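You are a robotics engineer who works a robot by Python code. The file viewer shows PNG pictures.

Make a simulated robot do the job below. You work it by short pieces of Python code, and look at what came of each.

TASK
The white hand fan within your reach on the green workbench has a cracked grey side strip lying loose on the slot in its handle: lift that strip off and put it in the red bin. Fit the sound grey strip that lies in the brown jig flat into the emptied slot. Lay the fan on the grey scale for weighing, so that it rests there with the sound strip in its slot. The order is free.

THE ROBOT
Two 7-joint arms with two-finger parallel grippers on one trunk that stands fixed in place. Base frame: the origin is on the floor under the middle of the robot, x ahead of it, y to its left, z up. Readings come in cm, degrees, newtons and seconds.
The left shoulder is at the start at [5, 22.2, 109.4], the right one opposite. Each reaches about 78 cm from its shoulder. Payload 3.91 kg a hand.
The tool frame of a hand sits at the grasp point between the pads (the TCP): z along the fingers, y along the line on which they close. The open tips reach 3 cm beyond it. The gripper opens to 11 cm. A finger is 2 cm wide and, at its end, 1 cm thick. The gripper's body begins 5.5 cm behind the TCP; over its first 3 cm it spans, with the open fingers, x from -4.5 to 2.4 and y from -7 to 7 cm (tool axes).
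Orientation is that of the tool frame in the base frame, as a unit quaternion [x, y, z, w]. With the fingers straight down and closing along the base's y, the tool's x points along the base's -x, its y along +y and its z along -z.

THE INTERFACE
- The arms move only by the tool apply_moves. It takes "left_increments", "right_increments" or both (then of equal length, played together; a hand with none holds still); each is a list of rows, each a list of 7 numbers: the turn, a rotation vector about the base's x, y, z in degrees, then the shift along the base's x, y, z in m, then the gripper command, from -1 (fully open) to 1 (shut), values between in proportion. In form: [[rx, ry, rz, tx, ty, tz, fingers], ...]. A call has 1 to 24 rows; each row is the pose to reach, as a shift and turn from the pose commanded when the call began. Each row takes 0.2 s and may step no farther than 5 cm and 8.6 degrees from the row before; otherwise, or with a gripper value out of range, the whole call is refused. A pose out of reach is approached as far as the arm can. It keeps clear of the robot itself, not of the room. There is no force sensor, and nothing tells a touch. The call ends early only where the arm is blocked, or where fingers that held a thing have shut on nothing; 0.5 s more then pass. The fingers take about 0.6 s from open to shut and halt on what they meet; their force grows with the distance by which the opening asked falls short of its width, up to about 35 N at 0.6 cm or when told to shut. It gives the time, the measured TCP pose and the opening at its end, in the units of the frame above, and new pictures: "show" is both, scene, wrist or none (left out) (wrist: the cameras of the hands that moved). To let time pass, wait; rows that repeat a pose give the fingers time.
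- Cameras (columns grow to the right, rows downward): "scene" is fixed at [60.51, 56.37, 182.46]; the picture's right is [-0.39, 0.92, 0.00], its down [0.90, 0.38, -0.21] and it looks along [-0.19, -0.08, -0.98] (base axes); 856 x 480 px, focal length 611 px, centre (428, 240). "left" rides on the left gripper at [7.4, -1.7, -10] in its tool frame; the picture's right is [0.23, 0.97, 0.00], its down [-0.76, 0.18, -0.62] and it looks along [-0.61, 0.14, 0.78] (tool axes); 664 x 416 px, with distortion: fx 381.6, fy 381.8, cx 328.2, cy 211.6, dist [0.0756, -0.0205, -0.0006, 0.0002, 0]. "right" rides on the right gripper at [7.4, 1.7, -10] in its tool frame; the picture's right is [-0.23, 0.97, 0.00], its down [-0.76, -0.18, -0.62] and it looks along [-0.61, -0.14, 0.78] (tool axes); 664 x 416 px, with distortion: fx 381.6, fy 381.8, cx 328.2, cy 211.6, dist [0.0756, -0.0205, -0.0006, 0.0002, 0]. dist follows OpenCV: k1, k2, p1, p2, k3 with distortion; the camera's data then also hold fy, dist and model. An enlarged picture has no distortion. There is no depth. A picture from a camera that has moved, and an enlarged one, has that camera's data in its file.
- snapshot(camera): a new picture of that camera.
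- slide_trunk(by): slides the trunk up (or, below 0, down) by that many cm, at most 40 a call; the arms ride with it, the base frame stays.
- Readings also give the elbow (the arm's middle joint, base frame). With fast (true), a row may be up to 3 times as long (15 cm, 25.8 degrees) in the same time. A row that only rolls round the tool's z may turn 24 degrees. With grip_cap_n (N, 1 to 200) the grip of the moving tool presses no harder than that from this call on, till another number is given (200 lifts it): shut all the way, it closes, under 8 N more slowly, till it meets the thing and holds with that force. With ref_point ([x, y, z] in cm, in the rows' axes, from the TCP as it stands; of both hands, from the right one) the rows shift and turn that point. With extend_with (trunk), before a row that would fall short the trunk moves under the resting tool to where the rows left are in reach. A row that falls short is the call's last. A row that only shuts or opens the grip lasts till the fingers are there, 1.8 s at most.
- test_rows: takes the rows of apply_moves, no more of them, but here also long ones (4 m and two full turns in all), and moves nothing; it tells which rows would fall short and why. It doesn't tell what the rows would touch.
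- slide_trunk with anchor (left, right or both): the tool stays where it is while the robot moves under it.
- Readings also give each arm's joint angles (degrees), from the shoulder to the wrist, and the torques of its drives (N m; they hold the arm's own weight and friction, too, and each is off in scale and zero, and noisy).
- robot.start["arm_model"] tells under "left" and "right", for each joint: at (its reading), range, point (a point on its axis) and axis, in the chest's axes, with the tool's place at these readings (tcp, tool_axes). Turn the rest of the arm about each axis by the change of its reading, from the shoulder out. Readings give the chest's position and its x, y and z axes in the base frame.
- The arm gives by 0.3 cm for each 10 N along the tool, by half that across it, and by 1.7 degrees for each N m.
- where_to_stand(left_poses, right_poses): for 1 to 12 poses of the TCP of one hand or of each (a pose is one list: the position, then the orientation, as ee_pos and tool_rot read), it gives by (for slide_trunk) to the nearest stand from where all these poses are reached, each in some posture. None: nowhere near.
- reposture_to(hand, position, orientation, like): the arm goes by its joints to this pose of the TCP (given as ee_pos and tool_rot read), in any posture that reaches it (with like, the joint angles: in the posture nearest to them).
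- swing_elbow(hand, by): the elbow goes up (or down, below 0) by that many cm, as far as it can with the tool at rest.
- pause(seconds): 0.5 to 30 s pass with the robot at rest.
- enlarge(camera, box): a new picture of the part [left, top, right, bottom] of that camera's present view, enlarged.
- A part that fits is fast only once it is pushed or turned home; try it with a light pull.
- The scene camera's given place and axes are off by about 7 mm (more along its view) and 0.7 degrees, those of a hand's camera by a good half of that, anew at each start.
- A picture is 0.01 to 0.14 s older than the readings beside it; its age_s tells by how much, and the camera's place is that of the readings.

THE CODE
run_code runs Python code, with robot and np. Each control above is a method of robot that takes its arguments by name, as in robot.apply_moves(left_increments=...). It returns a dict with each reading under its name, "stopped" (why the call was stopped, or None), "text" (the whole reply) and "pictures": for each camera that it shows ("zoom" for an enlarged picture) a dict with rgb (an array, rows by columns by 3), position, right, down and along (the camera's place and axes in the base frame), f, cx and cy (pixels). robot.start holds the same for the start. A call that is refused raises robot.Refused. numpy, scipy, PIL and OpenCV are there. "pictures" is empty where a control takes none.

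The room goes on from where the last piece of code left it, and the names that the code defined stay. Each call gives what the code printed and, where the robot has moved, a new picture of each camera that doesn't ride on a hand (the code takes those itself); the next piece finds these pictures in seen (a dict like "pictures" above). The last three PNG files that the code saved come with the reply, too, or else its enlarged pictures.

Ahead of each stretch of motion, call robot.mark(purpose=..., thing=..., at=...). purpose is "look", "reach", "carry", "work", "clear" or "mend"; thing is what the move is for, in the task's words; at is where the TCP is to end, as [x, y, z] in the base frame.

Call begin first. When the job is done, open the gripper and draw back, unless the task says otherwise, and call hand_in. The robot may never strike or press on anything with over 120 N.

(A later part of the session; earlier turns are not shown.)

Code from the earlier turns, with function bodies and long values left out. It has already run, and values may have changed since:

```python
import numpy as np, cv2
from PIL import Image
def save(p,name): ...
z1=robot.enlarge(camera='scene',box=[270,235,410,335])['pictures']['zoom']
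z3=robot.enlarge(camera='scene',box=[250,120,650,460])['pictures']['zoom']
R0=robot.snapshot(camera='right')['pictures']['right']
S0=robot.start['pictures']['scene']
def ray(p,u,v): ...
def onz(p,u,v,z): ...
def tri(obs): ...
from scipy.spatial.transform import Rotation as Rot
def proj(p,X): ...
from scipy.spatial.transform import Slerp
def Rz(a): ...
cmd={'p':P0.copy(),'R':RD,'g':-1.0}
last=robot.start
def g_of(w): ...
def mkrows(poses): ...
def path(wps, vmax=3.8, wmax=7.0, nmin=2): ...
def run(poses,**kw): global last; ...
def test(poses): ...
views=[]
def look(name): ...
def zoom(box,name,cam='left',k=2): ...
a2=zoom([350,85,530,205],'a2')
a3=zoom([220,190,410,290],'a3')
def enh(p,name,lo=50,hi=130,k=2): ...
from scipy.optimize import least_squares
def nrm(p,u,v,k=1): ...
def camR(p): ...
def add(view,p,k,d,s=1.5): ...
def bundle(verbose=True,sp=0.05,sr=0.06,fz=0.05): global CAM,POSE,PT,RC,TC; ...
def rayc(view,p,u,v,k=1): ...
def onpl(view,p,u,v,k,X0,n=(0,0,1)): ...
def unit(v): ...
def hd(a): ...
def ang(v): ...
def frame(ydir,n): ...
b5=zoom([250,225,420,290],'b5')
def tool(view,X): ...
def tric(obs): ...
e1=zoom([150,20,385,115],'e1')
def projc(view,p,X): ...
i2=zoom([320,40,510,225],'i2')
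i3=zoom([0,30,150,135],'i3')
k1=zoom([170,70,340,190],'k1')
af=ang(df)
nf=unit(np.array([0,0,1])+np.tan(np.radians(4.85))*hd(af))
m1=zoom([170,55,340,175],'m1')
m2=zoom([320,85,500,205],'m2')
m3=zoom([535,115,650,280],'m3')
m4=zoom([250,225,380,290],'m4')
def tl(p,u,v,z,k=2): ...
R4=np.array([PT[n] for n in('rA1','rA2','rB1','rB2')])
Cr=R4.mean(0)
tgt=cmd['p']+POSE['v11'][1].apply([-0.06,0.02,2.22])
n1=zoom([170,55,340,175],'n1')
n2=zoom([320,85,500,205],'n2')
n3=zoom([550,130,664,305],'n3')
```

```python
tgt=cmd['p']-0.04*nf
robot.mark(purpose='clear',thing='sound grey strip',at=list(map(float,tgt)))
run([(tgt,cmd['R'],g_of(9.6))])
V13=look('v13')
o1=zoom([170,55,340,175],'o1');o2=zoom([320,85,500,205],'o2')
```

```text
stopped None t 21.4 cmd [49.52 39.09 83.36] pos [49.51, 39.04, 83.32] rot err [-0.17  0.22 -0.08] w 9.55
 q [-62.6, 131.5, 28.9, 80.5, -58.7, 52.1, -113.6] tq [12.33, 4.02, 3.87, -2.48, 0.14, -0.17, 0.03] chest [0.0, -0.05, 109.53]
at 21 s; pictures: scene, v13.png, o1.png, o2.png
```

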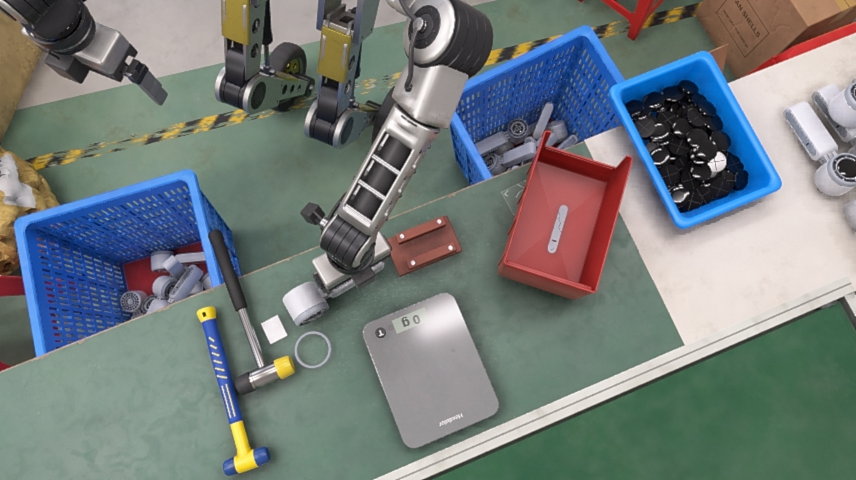

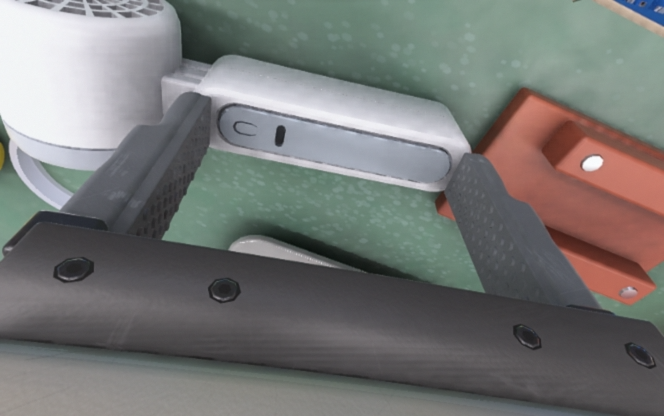

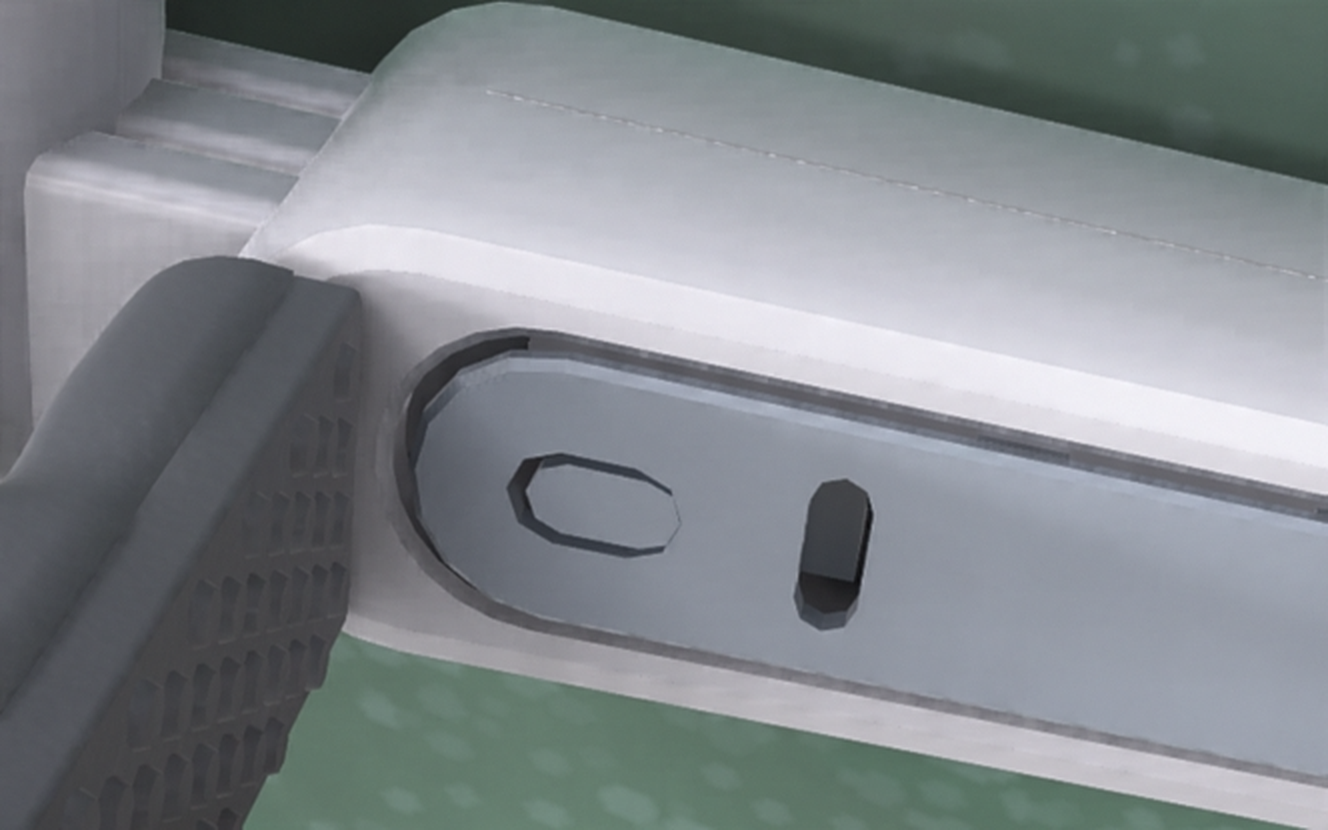

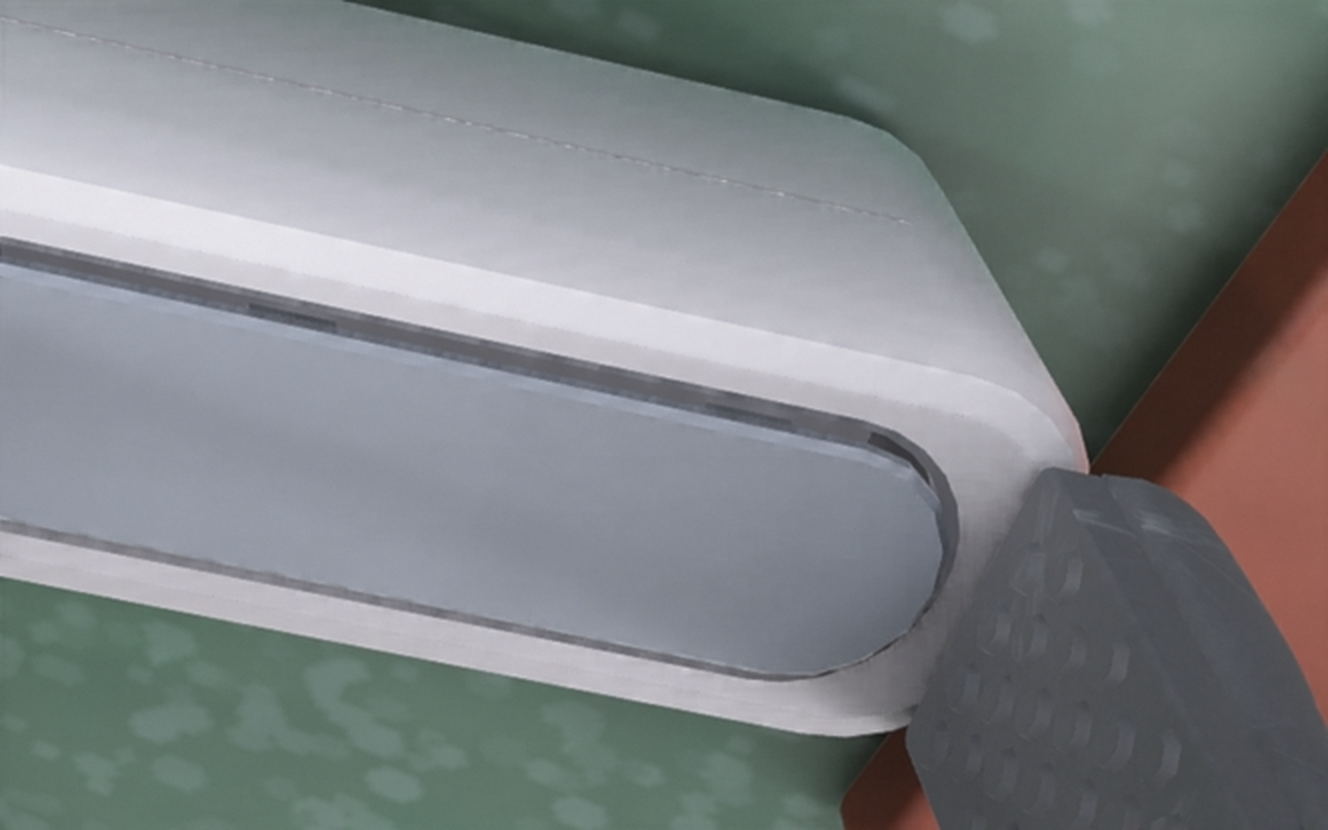

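```python
a0=tl(n1,496,513,2.84);b0=tl(n2,941,545,2.84);print(a0,b0,b0[1]-a0[1])
for z in(3.0,3.05,3.1,3.15,3.2):
    a=tl(o1,506,489,z);b=tl(o2,936,525,z)
    print(z,a,b,round(b[1]-a[1],3),'hole',tl(o1,834,554,z),'slot near/far',tl(o1,600,336,z)[0],tl(o1,600,641,z)[0],tl(o2,700,383,z)[0],tl(o2,700,667,z)[0])
o3=zoom([550,130,664,305],'o3')
o4=zoom([205,95,300,160],'o4');o5=zoom([385,130,465,195],'o5')
```

```text
[-0.04 -4.04  2.84] [0.422 4.394 2.84 ] 8.434000000000001
3.0 [ 0.026 -4.024  3.   ] [0.456 4.39  3.   ] 8.414 hole [ 0.043 -2.262  3.   ] slot near/far 0.996 -0.78 1.001 -0.766
3.05 [-1.000e-03 -4.031e+00  3.050e+00] [0.431 4.414 3.05 ] 8.445 hole [ 0.017 -2.263  3.05 ] slot near/far 0.973 -0.81 0.977 -0.796
3.1 [-0.028 -4.039  3.1  ] [0.406 4.438 3.1  ] 8.477 hole [-0.01  -2.264  3.1  ] slot near/far 0.95 -0.84 0.954 -0.826
3.15 [-0.055 -4.047  3.15 ] [0.381 4.463 3.15 ] 8.51 hole [-0.037 -2.265  3.15 ] slot near/far 0.927 -0.87 0.931 -0.856
3.2 [-0.081 -4.055  3.2  ] [0.356 4.487 3.2  ] 8.542 hole [-0.064 -2.266  3.2  ] slot near/far 0.904 -0.899 0.908 -0.886
at 21 s; pictures: o3.png, o4.png, o5.png
```

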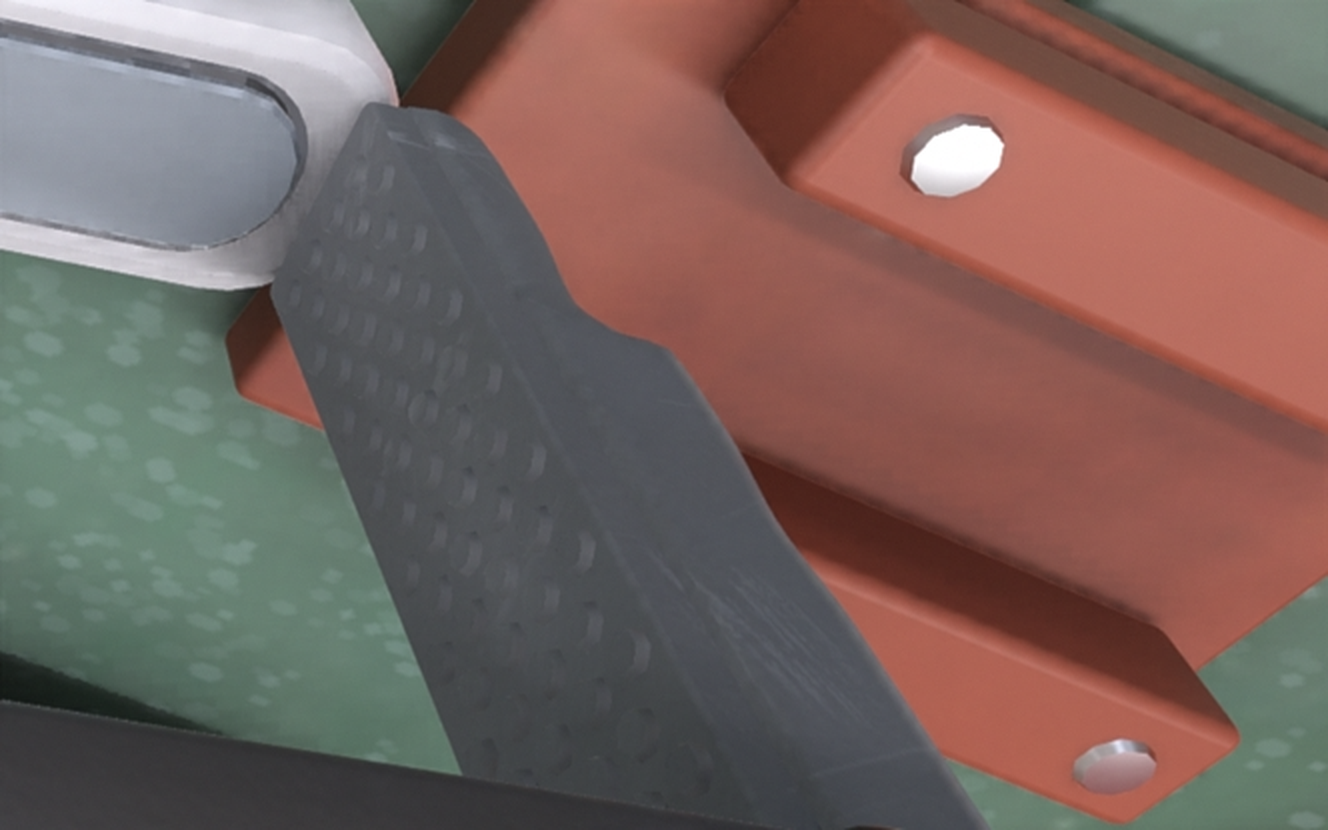

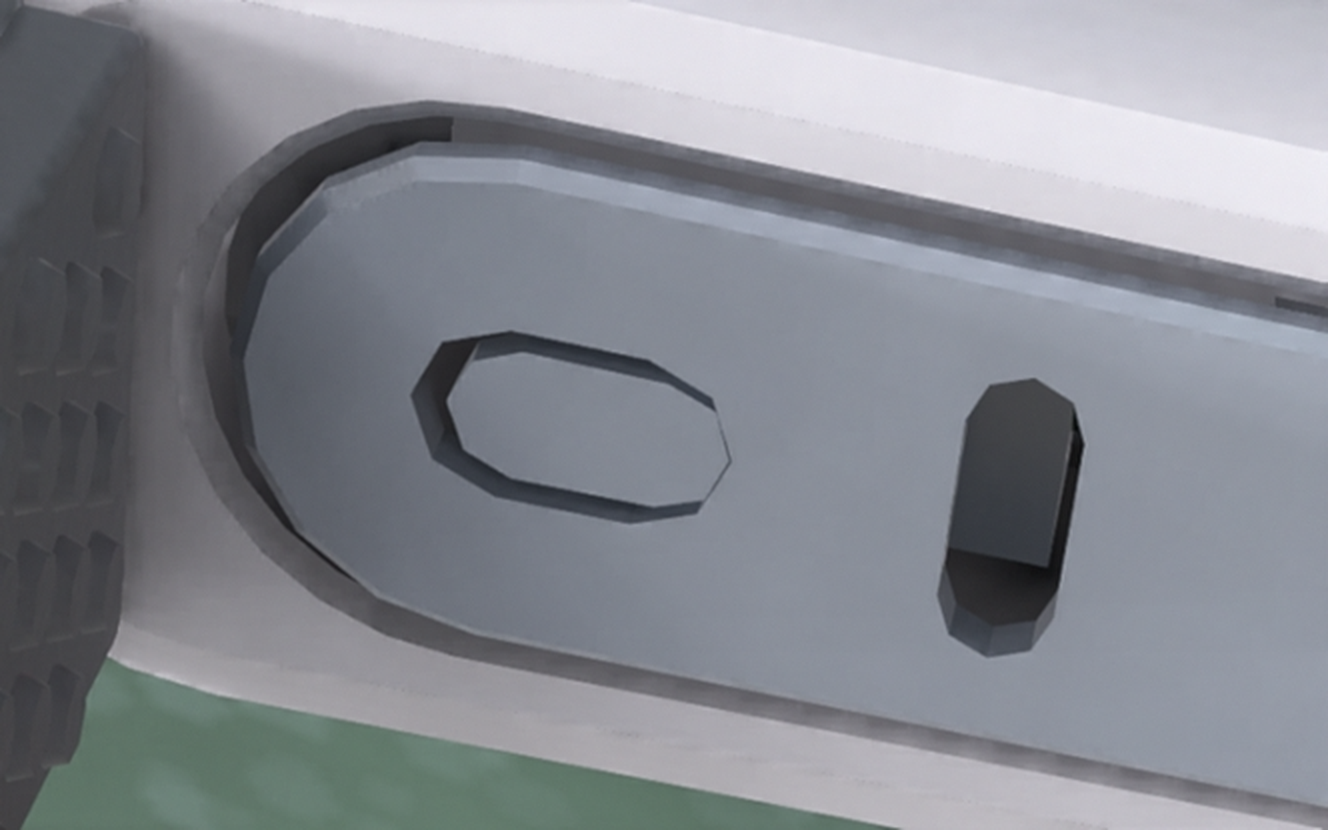

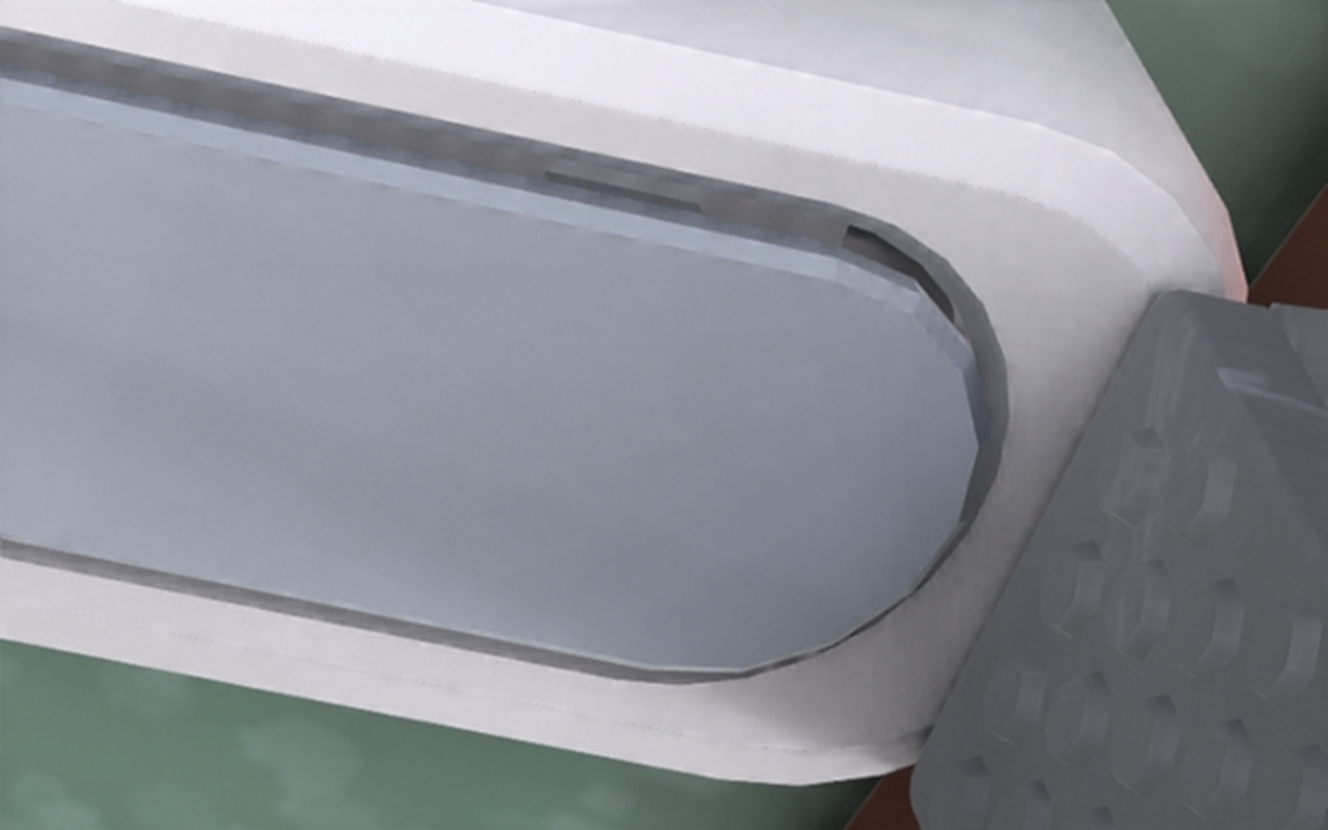

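```python
add('v13',o3,2,dict(rivA=(957,159.5),rivD=(1120,772)),2)
p_touch=cmd['p'].copy();gp=g_of(4.0)
robot.mark(purpose='work',thing='sound grey strip',at=list(map(float,p_touch-0.1*nf)))
Rp=cmd['R']
run([(p_touch+0.6*nf,Rp,g_of(9.6)),(p_touch+1.0*nf,Rp,g_of(9.6)),(p_touch+1.1*nf,Rp,g_of(6.5)),(p_touch+1.0*nf,Rp,gp),(p_touch+0.7*nf,Rp,gp),(p_touch+0.35*nf,Rp,gp),(p_touch,Rp,gp),(p_touch-0.35*nf,Rp,gp),(p_touch-0.7*nf,Rp,gp)],grip_cap_n=20)
V14=look('v14')
q1=zoom([205,95,300,160],'q1');q2=zoom([385,130,465,195],'q2')
```

```text
stopped None t 24.3 cmd [49.57 39.06 82.67] pos [49.52, 38.87, 83.34] rot err [-0.01 -0.08 -0.07] w 4.11
 q [-62.7, 131.8, 28.8, 80.2, -58.6, 52.0, -113.5] tq [7.17, 3.58, 1.96, -1.68, -0.1, -0.9, -0.04] chest [-0.16, -0.07, 109.48]
at 24 s; pictures: scene, v14.png, q1.png, q2.png
```

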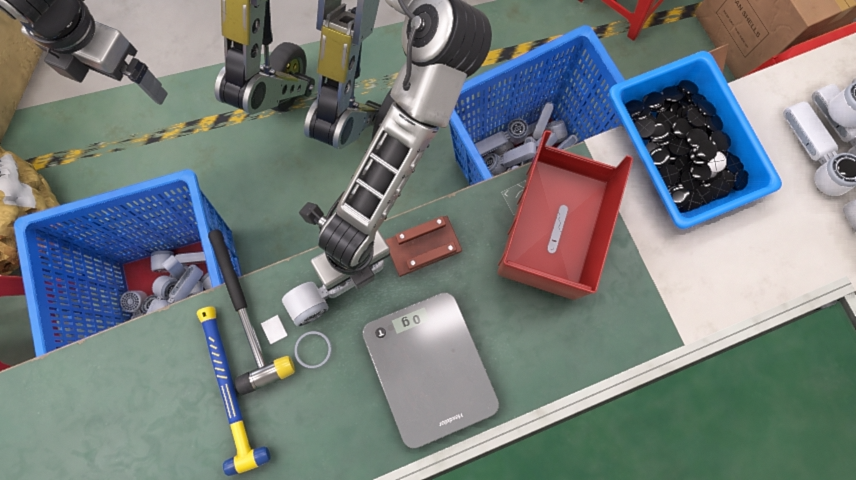

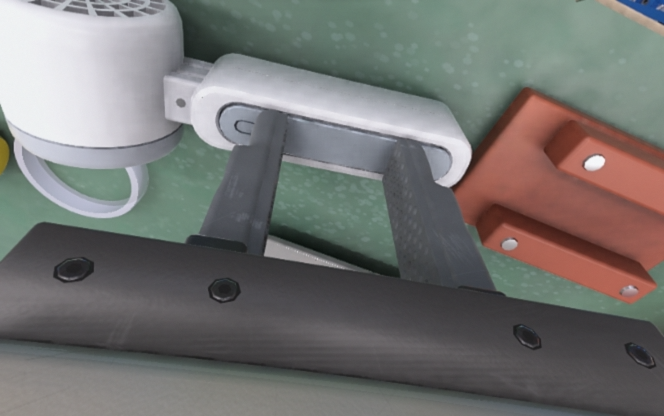

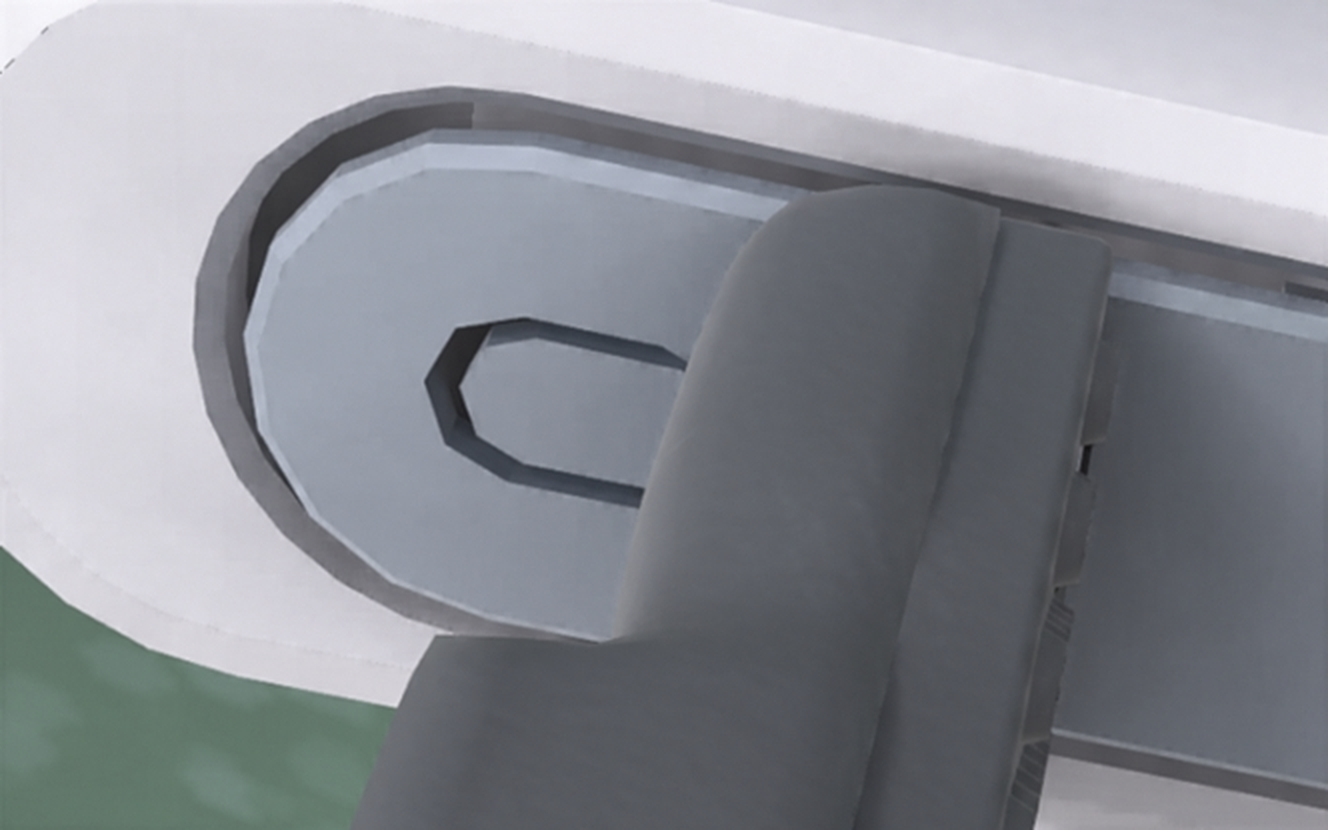

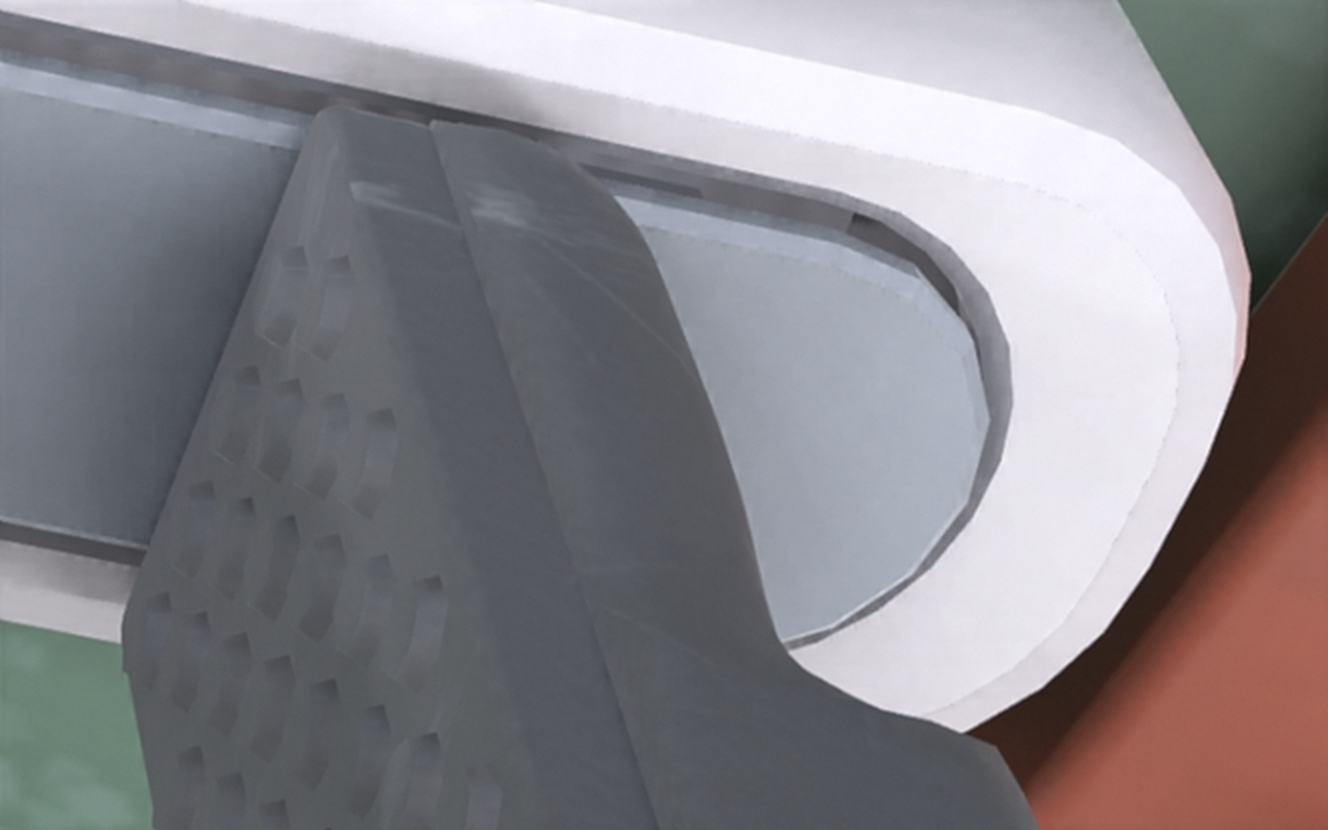

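```python
run([(p_touch-1.1*nf,Rp,gp),(p_touch-1.5*nf,Rp,gp)])
V15=look('v15')
r1=zoom([205,95,300,160],'r1');r2=zoom([385,130,465,195],'r2')
```

```text
stopped None t 24.9 cmd [49.62 39.02 81.87] pos [49.52, 38.86, 83.33] rot err [ 0.29 -0.18  0.1 ] w 4.11
 q [-63.2, 132.0, 29.0, 79.8, -58.5, 51.8, -113.6] tq [0.63, 3.78, 0.38, 0.16, 0.17, -1.81, -0.07] chest [-0.22, -0.09, 109.43]
at 25 s; pictures: scene, v15.png, r1.png, r2.png
```

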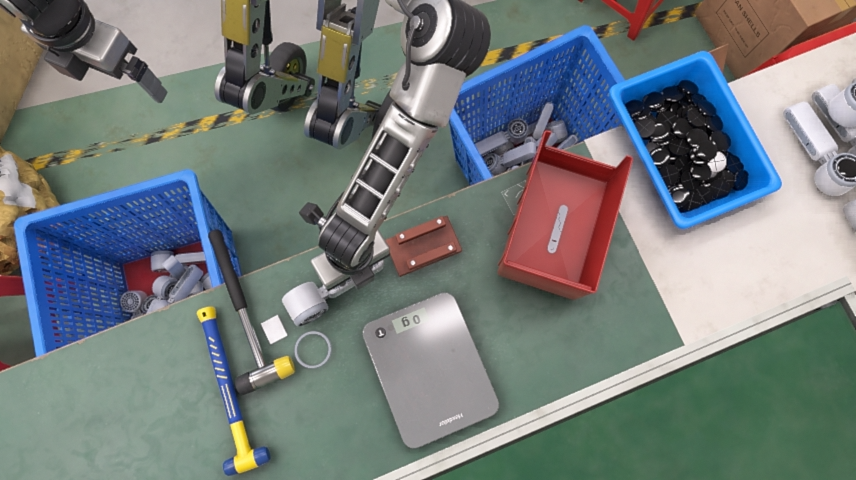

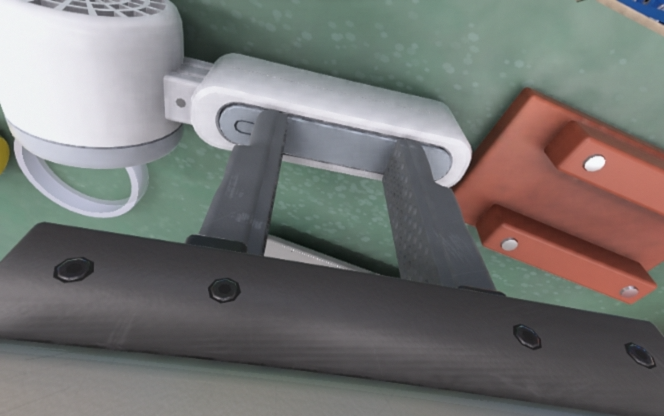

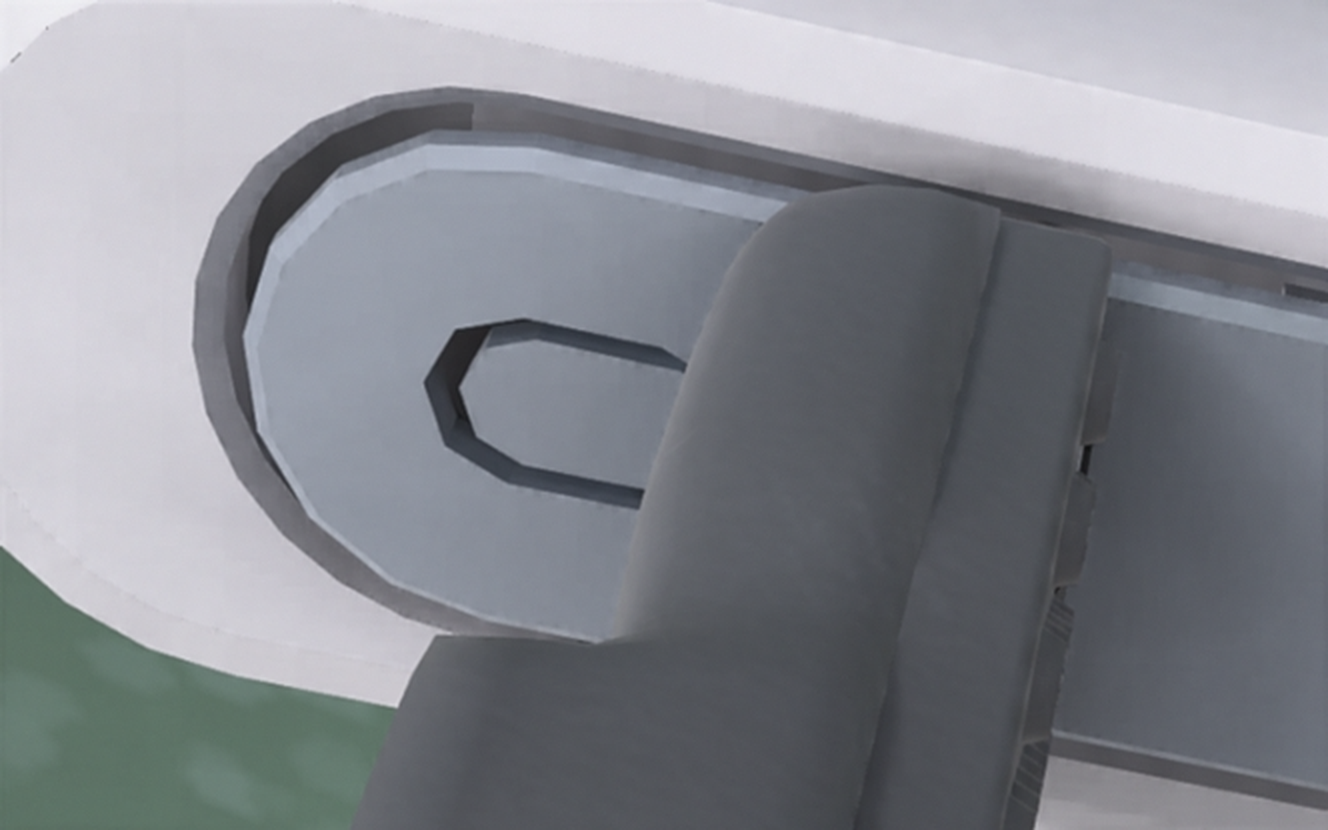

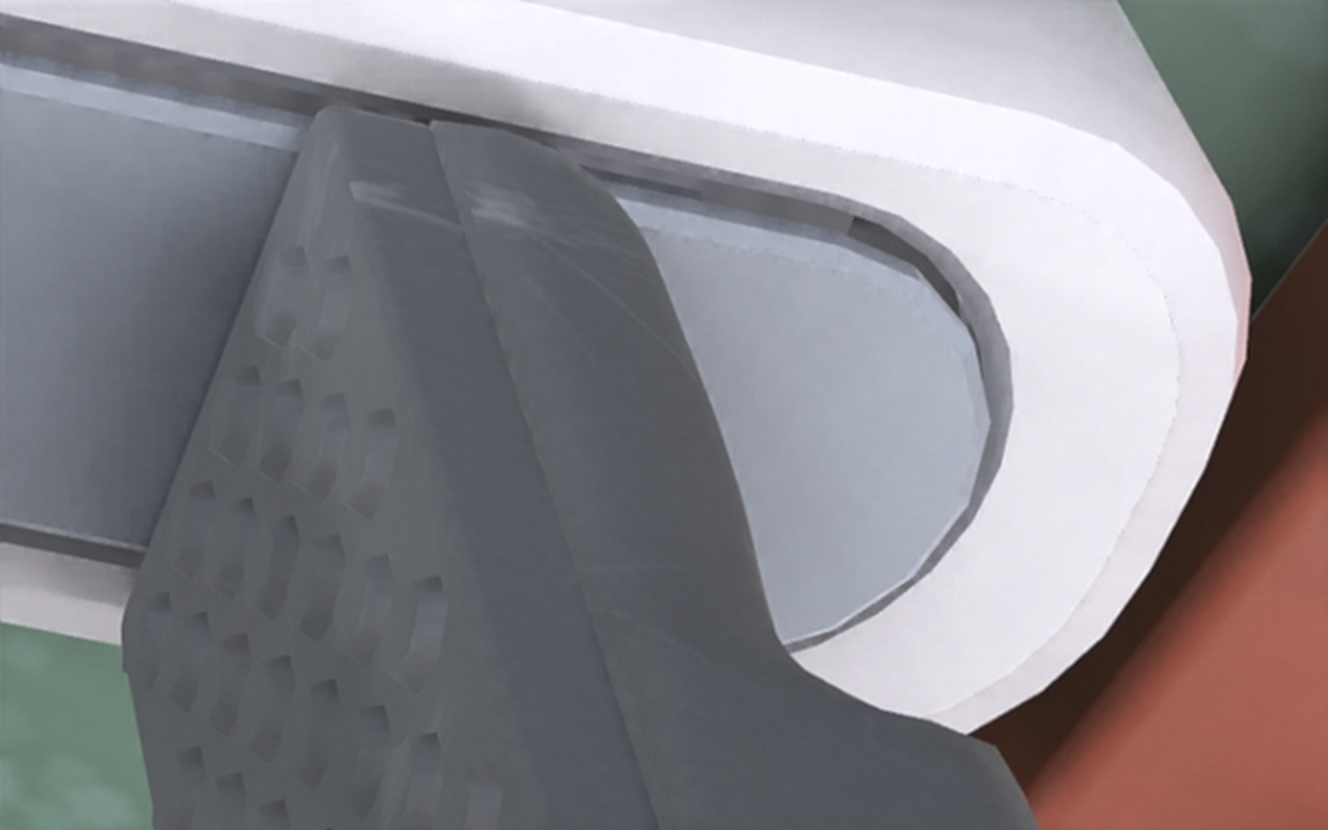

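```python
R4=np.array([PT[n] for n in('rA1','rA2','rB1','rB2')]);Cr=R4.mean(0)+POSE['v12'][1].apply([0.04,-0.02,0]);Ct=Cr+0.28*nf
Rf=frame(hd(af),nf);df=Rf.apply([0,1,0])
def fan(X): return Rf.inv().apply(np.array(X)-Ct).round(2)
X,e=tric([('v12',n1,498,99,2),('v5',e1,232,186,2)]);print('seam',fan(X),e)
X,e=tric([('v12',n2,913,227,2),('v8',i3,761,53,2),('v11',m2,826,93,2)]);print('seam',fan(X),X,e)
print('head',[fan(onpl('S',z1,u,v,1,78.9)) for u,v in[(149,315),(215,432),(300,232),(371,345)]])
print('head top',[fan(onpl('S',z1,u,v,1,81.8)) for u,v in[(210,260),(270,360)]])
zsc=77.6
sc=[onpl('S',z3,u,v,1,zsc) for u,v in[(322,280),(415,245),(435,253),(496,397),(486,417),(383,462),(361,452),(306,308)]]
print(np.round(sc,1));
u_=hd(ang(sc[3]-sc[2]));v_=np.cross([0,0,1],u_);print(ang(u_),[round(s@u_,1) for s in sc],[round(s@v_,1) for s in sc])
print('disp',[(round(PT[n]@u_,1),round(PT[n]@v_,1)) for n in('d1','d2','d3')])
print('bench',PT['paper2'], tric([('v1',a2,985,111,2),('v8',i2,1111,405,2)]), tric([('v1',a3,668,112,2),('v2',b5,833,61,2)]))
def grip_pose(C,ah,tilt,sgn,zc=1.5):
    h=hd(ah);z=np.sin(np.radians(tilt))*h+np.cos(np.radians(tilt))*np.array([0,0,-1])
    R=frame(sgn*hd(ah-90),-z);return np.array(C)-zc*z,R
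G=Ct-3.5*df-1.9*nf;print(G)
for sgn in(1,-1):
  for tilt in(25,30):
    pg,Rg=grip_pose(G,af-180,tilt,sgn);pp,Rpl=grip_pose([60.5,57.2,G[2]+1.7],44,tilt,sgn)
    print(sgn,tilt,pg.round(1),pp.round(1))
    test([(p_touch+3*nf,Rp,0),(pg+[0,0,6],Rg,0),(pg,Rg,0),(pg+[0,0,5],Rg,0),(pp+[0,0,4],Rpl,0),(pp,Rpl,0)])
```

```text
seam [ 1.37 -4.54  1.72] [0. 0.]
seam [1.29 4.39 2.02] [45.54 40.13 77.78] [0.03 0.01 0.03]
head [array([  2.55, -12.77,   2.35]), array([ -2.26, -12.81,   2.35]), array([ 2.29, -6.81,  1.84]), array([-2.52, -6.68,  1.83])]
head top [array([ 2.45, -9.92, -0.8 ]), array([-1.64, -9.87, -0.81])]
[[55.4 44.9 77.6]
 [47.2 53.6 77.6]
 [47.1 56.2 77.6]
 [60.1 69.2 77.6]
 [62.6 69.  77.6]
 [71.9 59.8 77.6]
 [71.8 57.  77.6]
 [59.2 44.4 77.6]]
45.06029555259127 [np.float64(70.9), np.float64(71.3), np.float64(73.1), np.float64(91.4), np.float64(93.1), np.float64(93.1), np.float64(91.1), np.float64(73.3)] [np.float64(-7.5), np.float64(4.5), np.float64(6.4), np.float64(6.4), np.float64(4.4), np.float64(-8.7), np.float64(-10.6), np.float64(-10.5)]
disp [(np.float64(72.3), np.float64(-5.0)), (np.float64(72.4), np.float64(1.0)), (np.float64(74.7), np.float64(-5.1))]
bench [63.75756559 26.8619727  76.02504779] (array([ 42.73,  17.21, 126.2 ]), array([0.01, 0.01])) (array([51.58, 47.15, 75.98]), array([0.01, 0.01]))
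[52.6880602  36.64101075 78.56511881]
1 25 [52.2 37.  79.9] [60.  56.8 81.6]
left hand would fall short: row 5, 6 (row 5: joint 1, 2 at its end (1 is at the shoulder); short by 4.6 cm and 17.0 degrees; another posture of the arm reaches the last pose; with extend_with the robot looks for a place from which the rows are in reach)
1 30 [52.1 37.1 79.9] [60.  56.7 81.6]
left hand would fall short: row 5, 6 (row 5: joint 1, 2 at its end (1 is at the shoulder); short by 3.2 cm and 12.0 degrees; another posture of the arm reaches the last pose; with extend_with the robot looks for a place from which the rows are in reach)
-1 25 [52.2 37.  79.9] [60.  56.8 81.6]
left hand would fall short: row 2, 3, 4, 5, 6 (row 2: joint 1, 7 at its end (1 is at the shoulder); short by 0.9 cm and 24.0 degrees; another posture of the arm reaches the last pose; with extend_with the robot looks for a place from which the rows are in reach)
-1 30 [52.1 37.1 79.9] [60.  56.7 81.6]
left hand would fall short: row 2, 3, 4, 5, 6 (row 2: joint 1, 7 at its end (1 is at the shoulder); short by 0.9 cm and 23.0 degrees; another posture of the arm reaches the last pose; with extend_with the robot looks for a place from which the rows are in reach)
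at 25 s; pictures: scene
```

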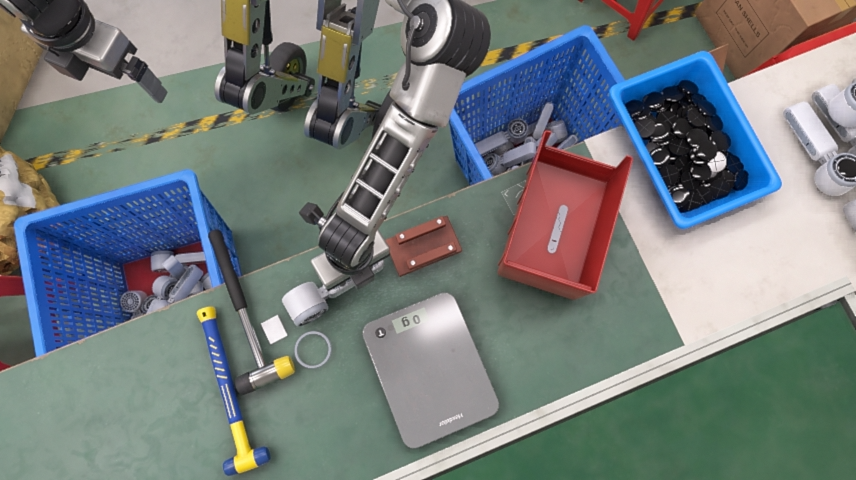

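```python
AM=robot.start['arm_model']['left']
def fk(q):
    R=np.eye(3);t=np.zeros(3);el=None
    for i in range(7):
        p=np.array(AM['point'][i]);Ri=Rot.from_rotvec(unit(AM['axis'][i])*np.radians(q[i]-AM['at'][i])).as_matrix()
        if i==3: el=R@p+t
        t=R@(p-Ri@p)+t;R=R@Ri
    return R@np.array(AM['tcp'])+t,Rot.from_matrix(R@np.array(AM['tool_axes']).T),el
q0=np.array(last['left_joint angles']);print(fk(q0)[0]+last['chest position'])
rg=np.array(AM['range'])
def ik(p,R,cz,q0):
    def res(q):
        P,Q,_=fk(q);m=np.minimum(q-rg[:,0],rg[:,1]-q)
        return np.r_[P+[0,0,cz]-p,(Q*R.inv()).as_rotvec(degrees=True)*0.3,0.001*(q-q0),0.01*np.maximum(0,12-m)]
    s=least_squares(res,np.clip(q0,rg[:,0]+.1,rg[:,1]-.1),bounds=(rg[:,0],rg[:,1]));return s.x,np.linalg.norm(s.fun[:6])
Cp=u_*82.6+v_*(-2.0)+[0,0,G[2]+1.65];print(Cp)
for tilt in(30,35,40):
  for dz in(-10,-13,-16,-19):
    pg,Rg=grip_pose(G,af-180,tilt,1);pp,Rpl=grip_pose(Cp,45,tilt,1)
    qa,ea=ik(pg+[0,0,6],Rg,109.5+dz,q0+[0,0,0,0,0,0,90]);qb,eb=ik(pp,Rpl,109.5+dz,qa+[0,0,0,0,0,0,60])
    print(tilt,dz,qa.round(0),round(ea,2),qb.round(0),round(eb,2))
print('crate',tri([(S0,14,220),(R0,130,150)]))
pg,Rg=grip_pose(G,af-180,35,1);pp,Rpl=grip_pose(Cp,45,35,1)
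print(robot.where_to_stand(left_poses=[list(map(float,np.r_[pg,Rg.as_quat()])),list(map(float,np.r_[pp,Rpl.as_quat()]))])['text'])
zz=zoom([140,0,460,200],'zz','scene',1)
```

```text
[49.5710755  38.87479093 83.06785545]
[59.76122386 57.05572822 80.21511881]
30 -10 [-46. 117.  36.  90. -58.  49. -26.] 0.0 [-65. 139.  18.  49. -57.  43.  41.] 0.01
30 -13 [-43. 117.  36.  89. -57.  53. -26.] 0.0 [-62. 138.  20.  49. -59.  47.  41.] 0.0
30 -16 [-40. 118.  37.  87. -56.  57. -25.] 0.0 [-59. 138.  23.  48. -61.  51.  40.] 0.0
30 -19 [-38. 120.  38.  85. -55.  61. -25.] 0.0 [-58. 137.  27.  46. -64.  56.  38.] 0.0
35 -10 [-47. 113.  37.  92. -59.  45. -28.] 0.0 [-62. 138.  17.  56. -68.  37.  52.] 0.0
35 -13 [-43. 113.  38.  91. -58.  50. -27.] 0.0 [-59. 137.  19.  56. -70.  42.  51.] 0.0
35 -16 [-40. 114.  39.  90. -57.  54. -26.] 0.0 [-56. 136.  22.  56. -71.  46.  49.] 0.0
35 -19 [-37. 115.  40.  88. -56.  58. -26.] 0.0 [-54. 135.  26.  55. -73.  51.  47.] 0.0
40 -10 [-48. 109.  38.  94. -58.  42. -30.] 0.0 [-60. 137.  15.  62. -82.  33.  66.] 0.0
40 -13 [-44. 109.  39.  93. -58.  46. -28.] 0.0 [-57. 136.  17.  63. -82.  37.  62.] 0.0
40 -16 [-41. 110.  40.  92. -58.  50. -27.] 0.0 [-54. 134.  22.  62. -84.  43.  59.] 0.0
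40 -19 [-38. 111.  41.  90. -57.  54. -26.] 0.0 [-52. 133.  25.  61. -84.  48.  56.] 0.0
crate (array([ 66.62170482, -51.07430413,  37.14948183]), [np.float64(0.03574724625160785), np.float64(0.035747246251602645)])
by: -10.0
at 25 s; pictures: scene, zz.png
```

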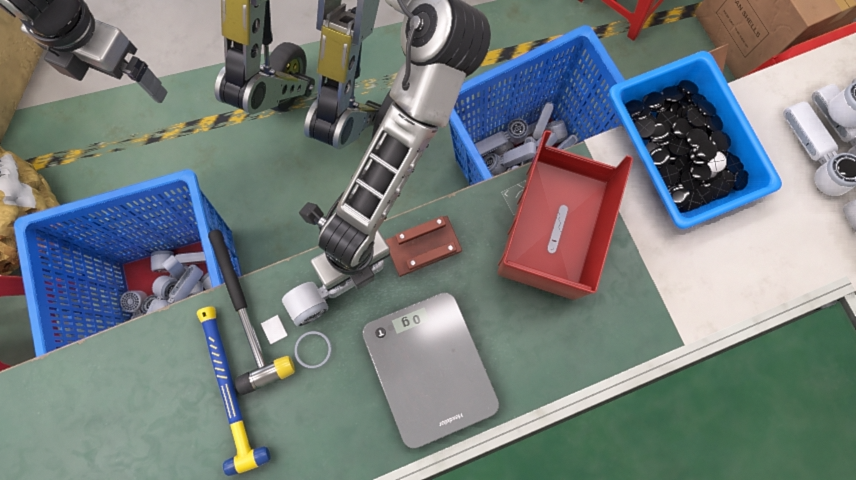

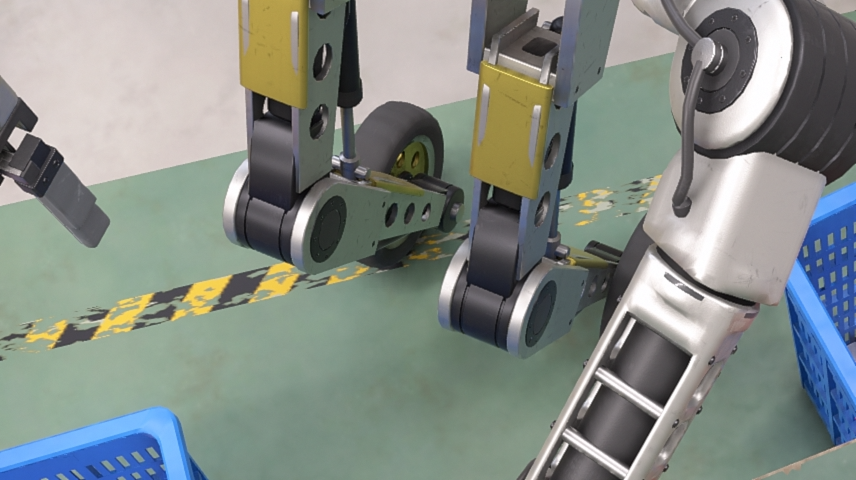

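```python
pg,Rg=grip_pose(G,af-180,35,1);zg=Rg.apply([0,0,1])
pre=pg-3.0*zg+[0,0,2.2]
g6=g_of(6.0)
ps=path([(p_touch+1.2*nf,Rp,gp),((p_touch+pre)/2+[0,0,1.6],Slerp([0,1],Rot.concatenate([Rp,Rg]))(0.4),g_of(5)),(pre,Rg,g6)],vmax=2.0,wmax=7.8)
for p,R,g in ps:print(p.round(1),fan(p+R.apply([0,0,3])),round(g,2))
test(ps)
robot.mark(purpose='reach',thing='white hand fan',at=list(map(float,pg)))
run(ps)
last=robot.slide_trunk(by=-13,anchor='left');print(last['text'])
V16=look('v16')
```

```text
[49.6 39.1 82.6] [-0.17  0.09  0.58] 0.27
[49.5 39.1 84.1] [-0.16  0.09 -0.98] 0.27
[49.5 39.1 84.8] [-0.11 -0.02 -1.64] 0.27
[49.5 39.1 85.1] [-0.01 -0.28 -1.94] 0.24
[49.7 38.9 85.3] [ 0.08 -0.61 -2.15] 0.2
[49.9 38.8 85.4] [ 0.16 -0.96 -2.29] 0.15
[50.  38.7 85.5] [ 0.21 -1.29 -2.36] 0.11
[50.1 38.6 85.5] [ 0.25 -1.55 -2.38] 0.07
[50.2 38.5 85.5] [ 0.26 -1.8  -2.38] 0.05
[50.3 38.4 85.4] [ 0.26 -2.04 -2.35] 0.02
[50.3 38.3 85.3] [ 0.24 -2.26 -2.29] -0.01
[50.4 38.3 85.2] [ 0.21 -2.47 -2.19] -0.03
[50.5 38.2 85. ] [ 0.15 -2.65 -2.05] -0.05
[50.5 38.2 84.8] [ 0.08 -2.81 -1.85] -0.07
[50.6 38.1 84.5] [ 0.03 -2.9  -1.67] -0.09
[50.6 38.1 84.5] [-0.   -2.93 -1.59] -0.09
every row is in reach
stopped None t 28.5 cmd [50.58 38.13 84.45] pos [50.63, 37.99, 84.27] rot err [-0.08 -0.06 -0.07] w 5.9
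 q [-54.9, 119.1, 20.3, 90.9, -37.4, 23.7, -49.1] tq [10.85, 5.11, 4.78, -1.8, 0.26, -0.51, -0.08] chest [-0.06, 0.03, 109.34]
time_s: 30.9
left_ee_pos: [50.56, 38.1, 84.37]
left_tool_rot: [0.908, -0.289, 0.288, 0.092]
left_grip_width: 5.9
left_joint angles: [-29.7, 121.1, 12.6, 93.5, -40.1, 39.4, -39.1]
left_joint torques: [10.36, 8.45, 5.04, -2.97, 0.27, -0.44, -0.03]
left_elbow: [14.97, 47.51, 109.24]
right_ee_pos: [40.29, 2.26, 93.79]
right_tool_rot: [0.001, 1.0, 0.001, 0.001]
right_grip_width: 11.0
right_joint angles: [113.8, 9.4, -88.5, 84.7, -67.0, 97.2, -102.9]
right_joint torques: [17.44, 1.13, 4.19, -0.99, -0.02, -0.04, -0.04]
right_elbow: [31.98, -25.21, 108.37]
trunk travel left (down, up): [-20.6, 27.7]
chest position: [-0.01, 0.02, 96.43]
chest axes: [[1.0, 0.0, 0.0], [0.0, 1.0, 0.0], [0.0, 0.0, 1.0]]
at 31 s; pictures: scene, v16.png
```

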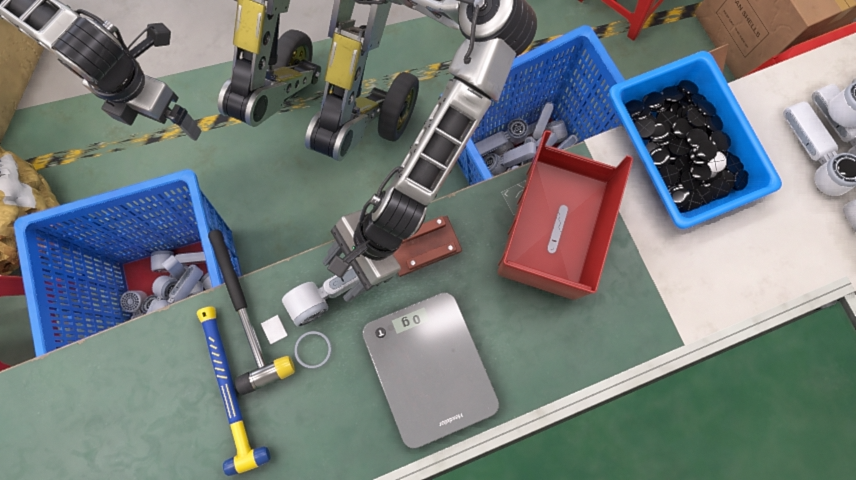

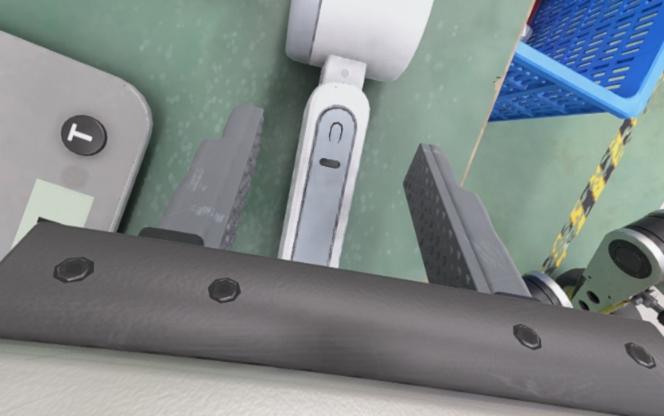

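```python
v=views[-1];POSE['v16']=(v['P'],v['Q']);CAM['v16']=(v['P']+v['Q'].apply(TC),(v['Q']*RC).as_matrix())
s1=zoom([260,50,400,270],None)
im=np.array(s1['rgb']).astype(np.uint8).copy()
for y in(-4.55,-2.28,0,2):cv2.circle(im,tuple(np.round(projc('v16',s1,Ct+y*df)).astype(int)),2,(255,0,0),-1)
Image.fromarray(im).resize((1328,830),Image.LANCZOS).save('s1.png')
Cp=u_*83.2+v_*(-2.0)+[0,0,G[2]+1.65]
pp,Rpl=grip_pose(Cp,40,35,1);print(pg,pp)
test([(pg,Rg,0),(pg+[0,0,4.5],Rg,0),(pp+[0,0,3],Rpl,0),(pp,Rpl,0)])
```

```text
[51.98646053 37.13899193 79.79384688] [59.52596365 56.92740679 81.44384688]
every row is in reach
at 31 s; pictures: scene, s1.png
```

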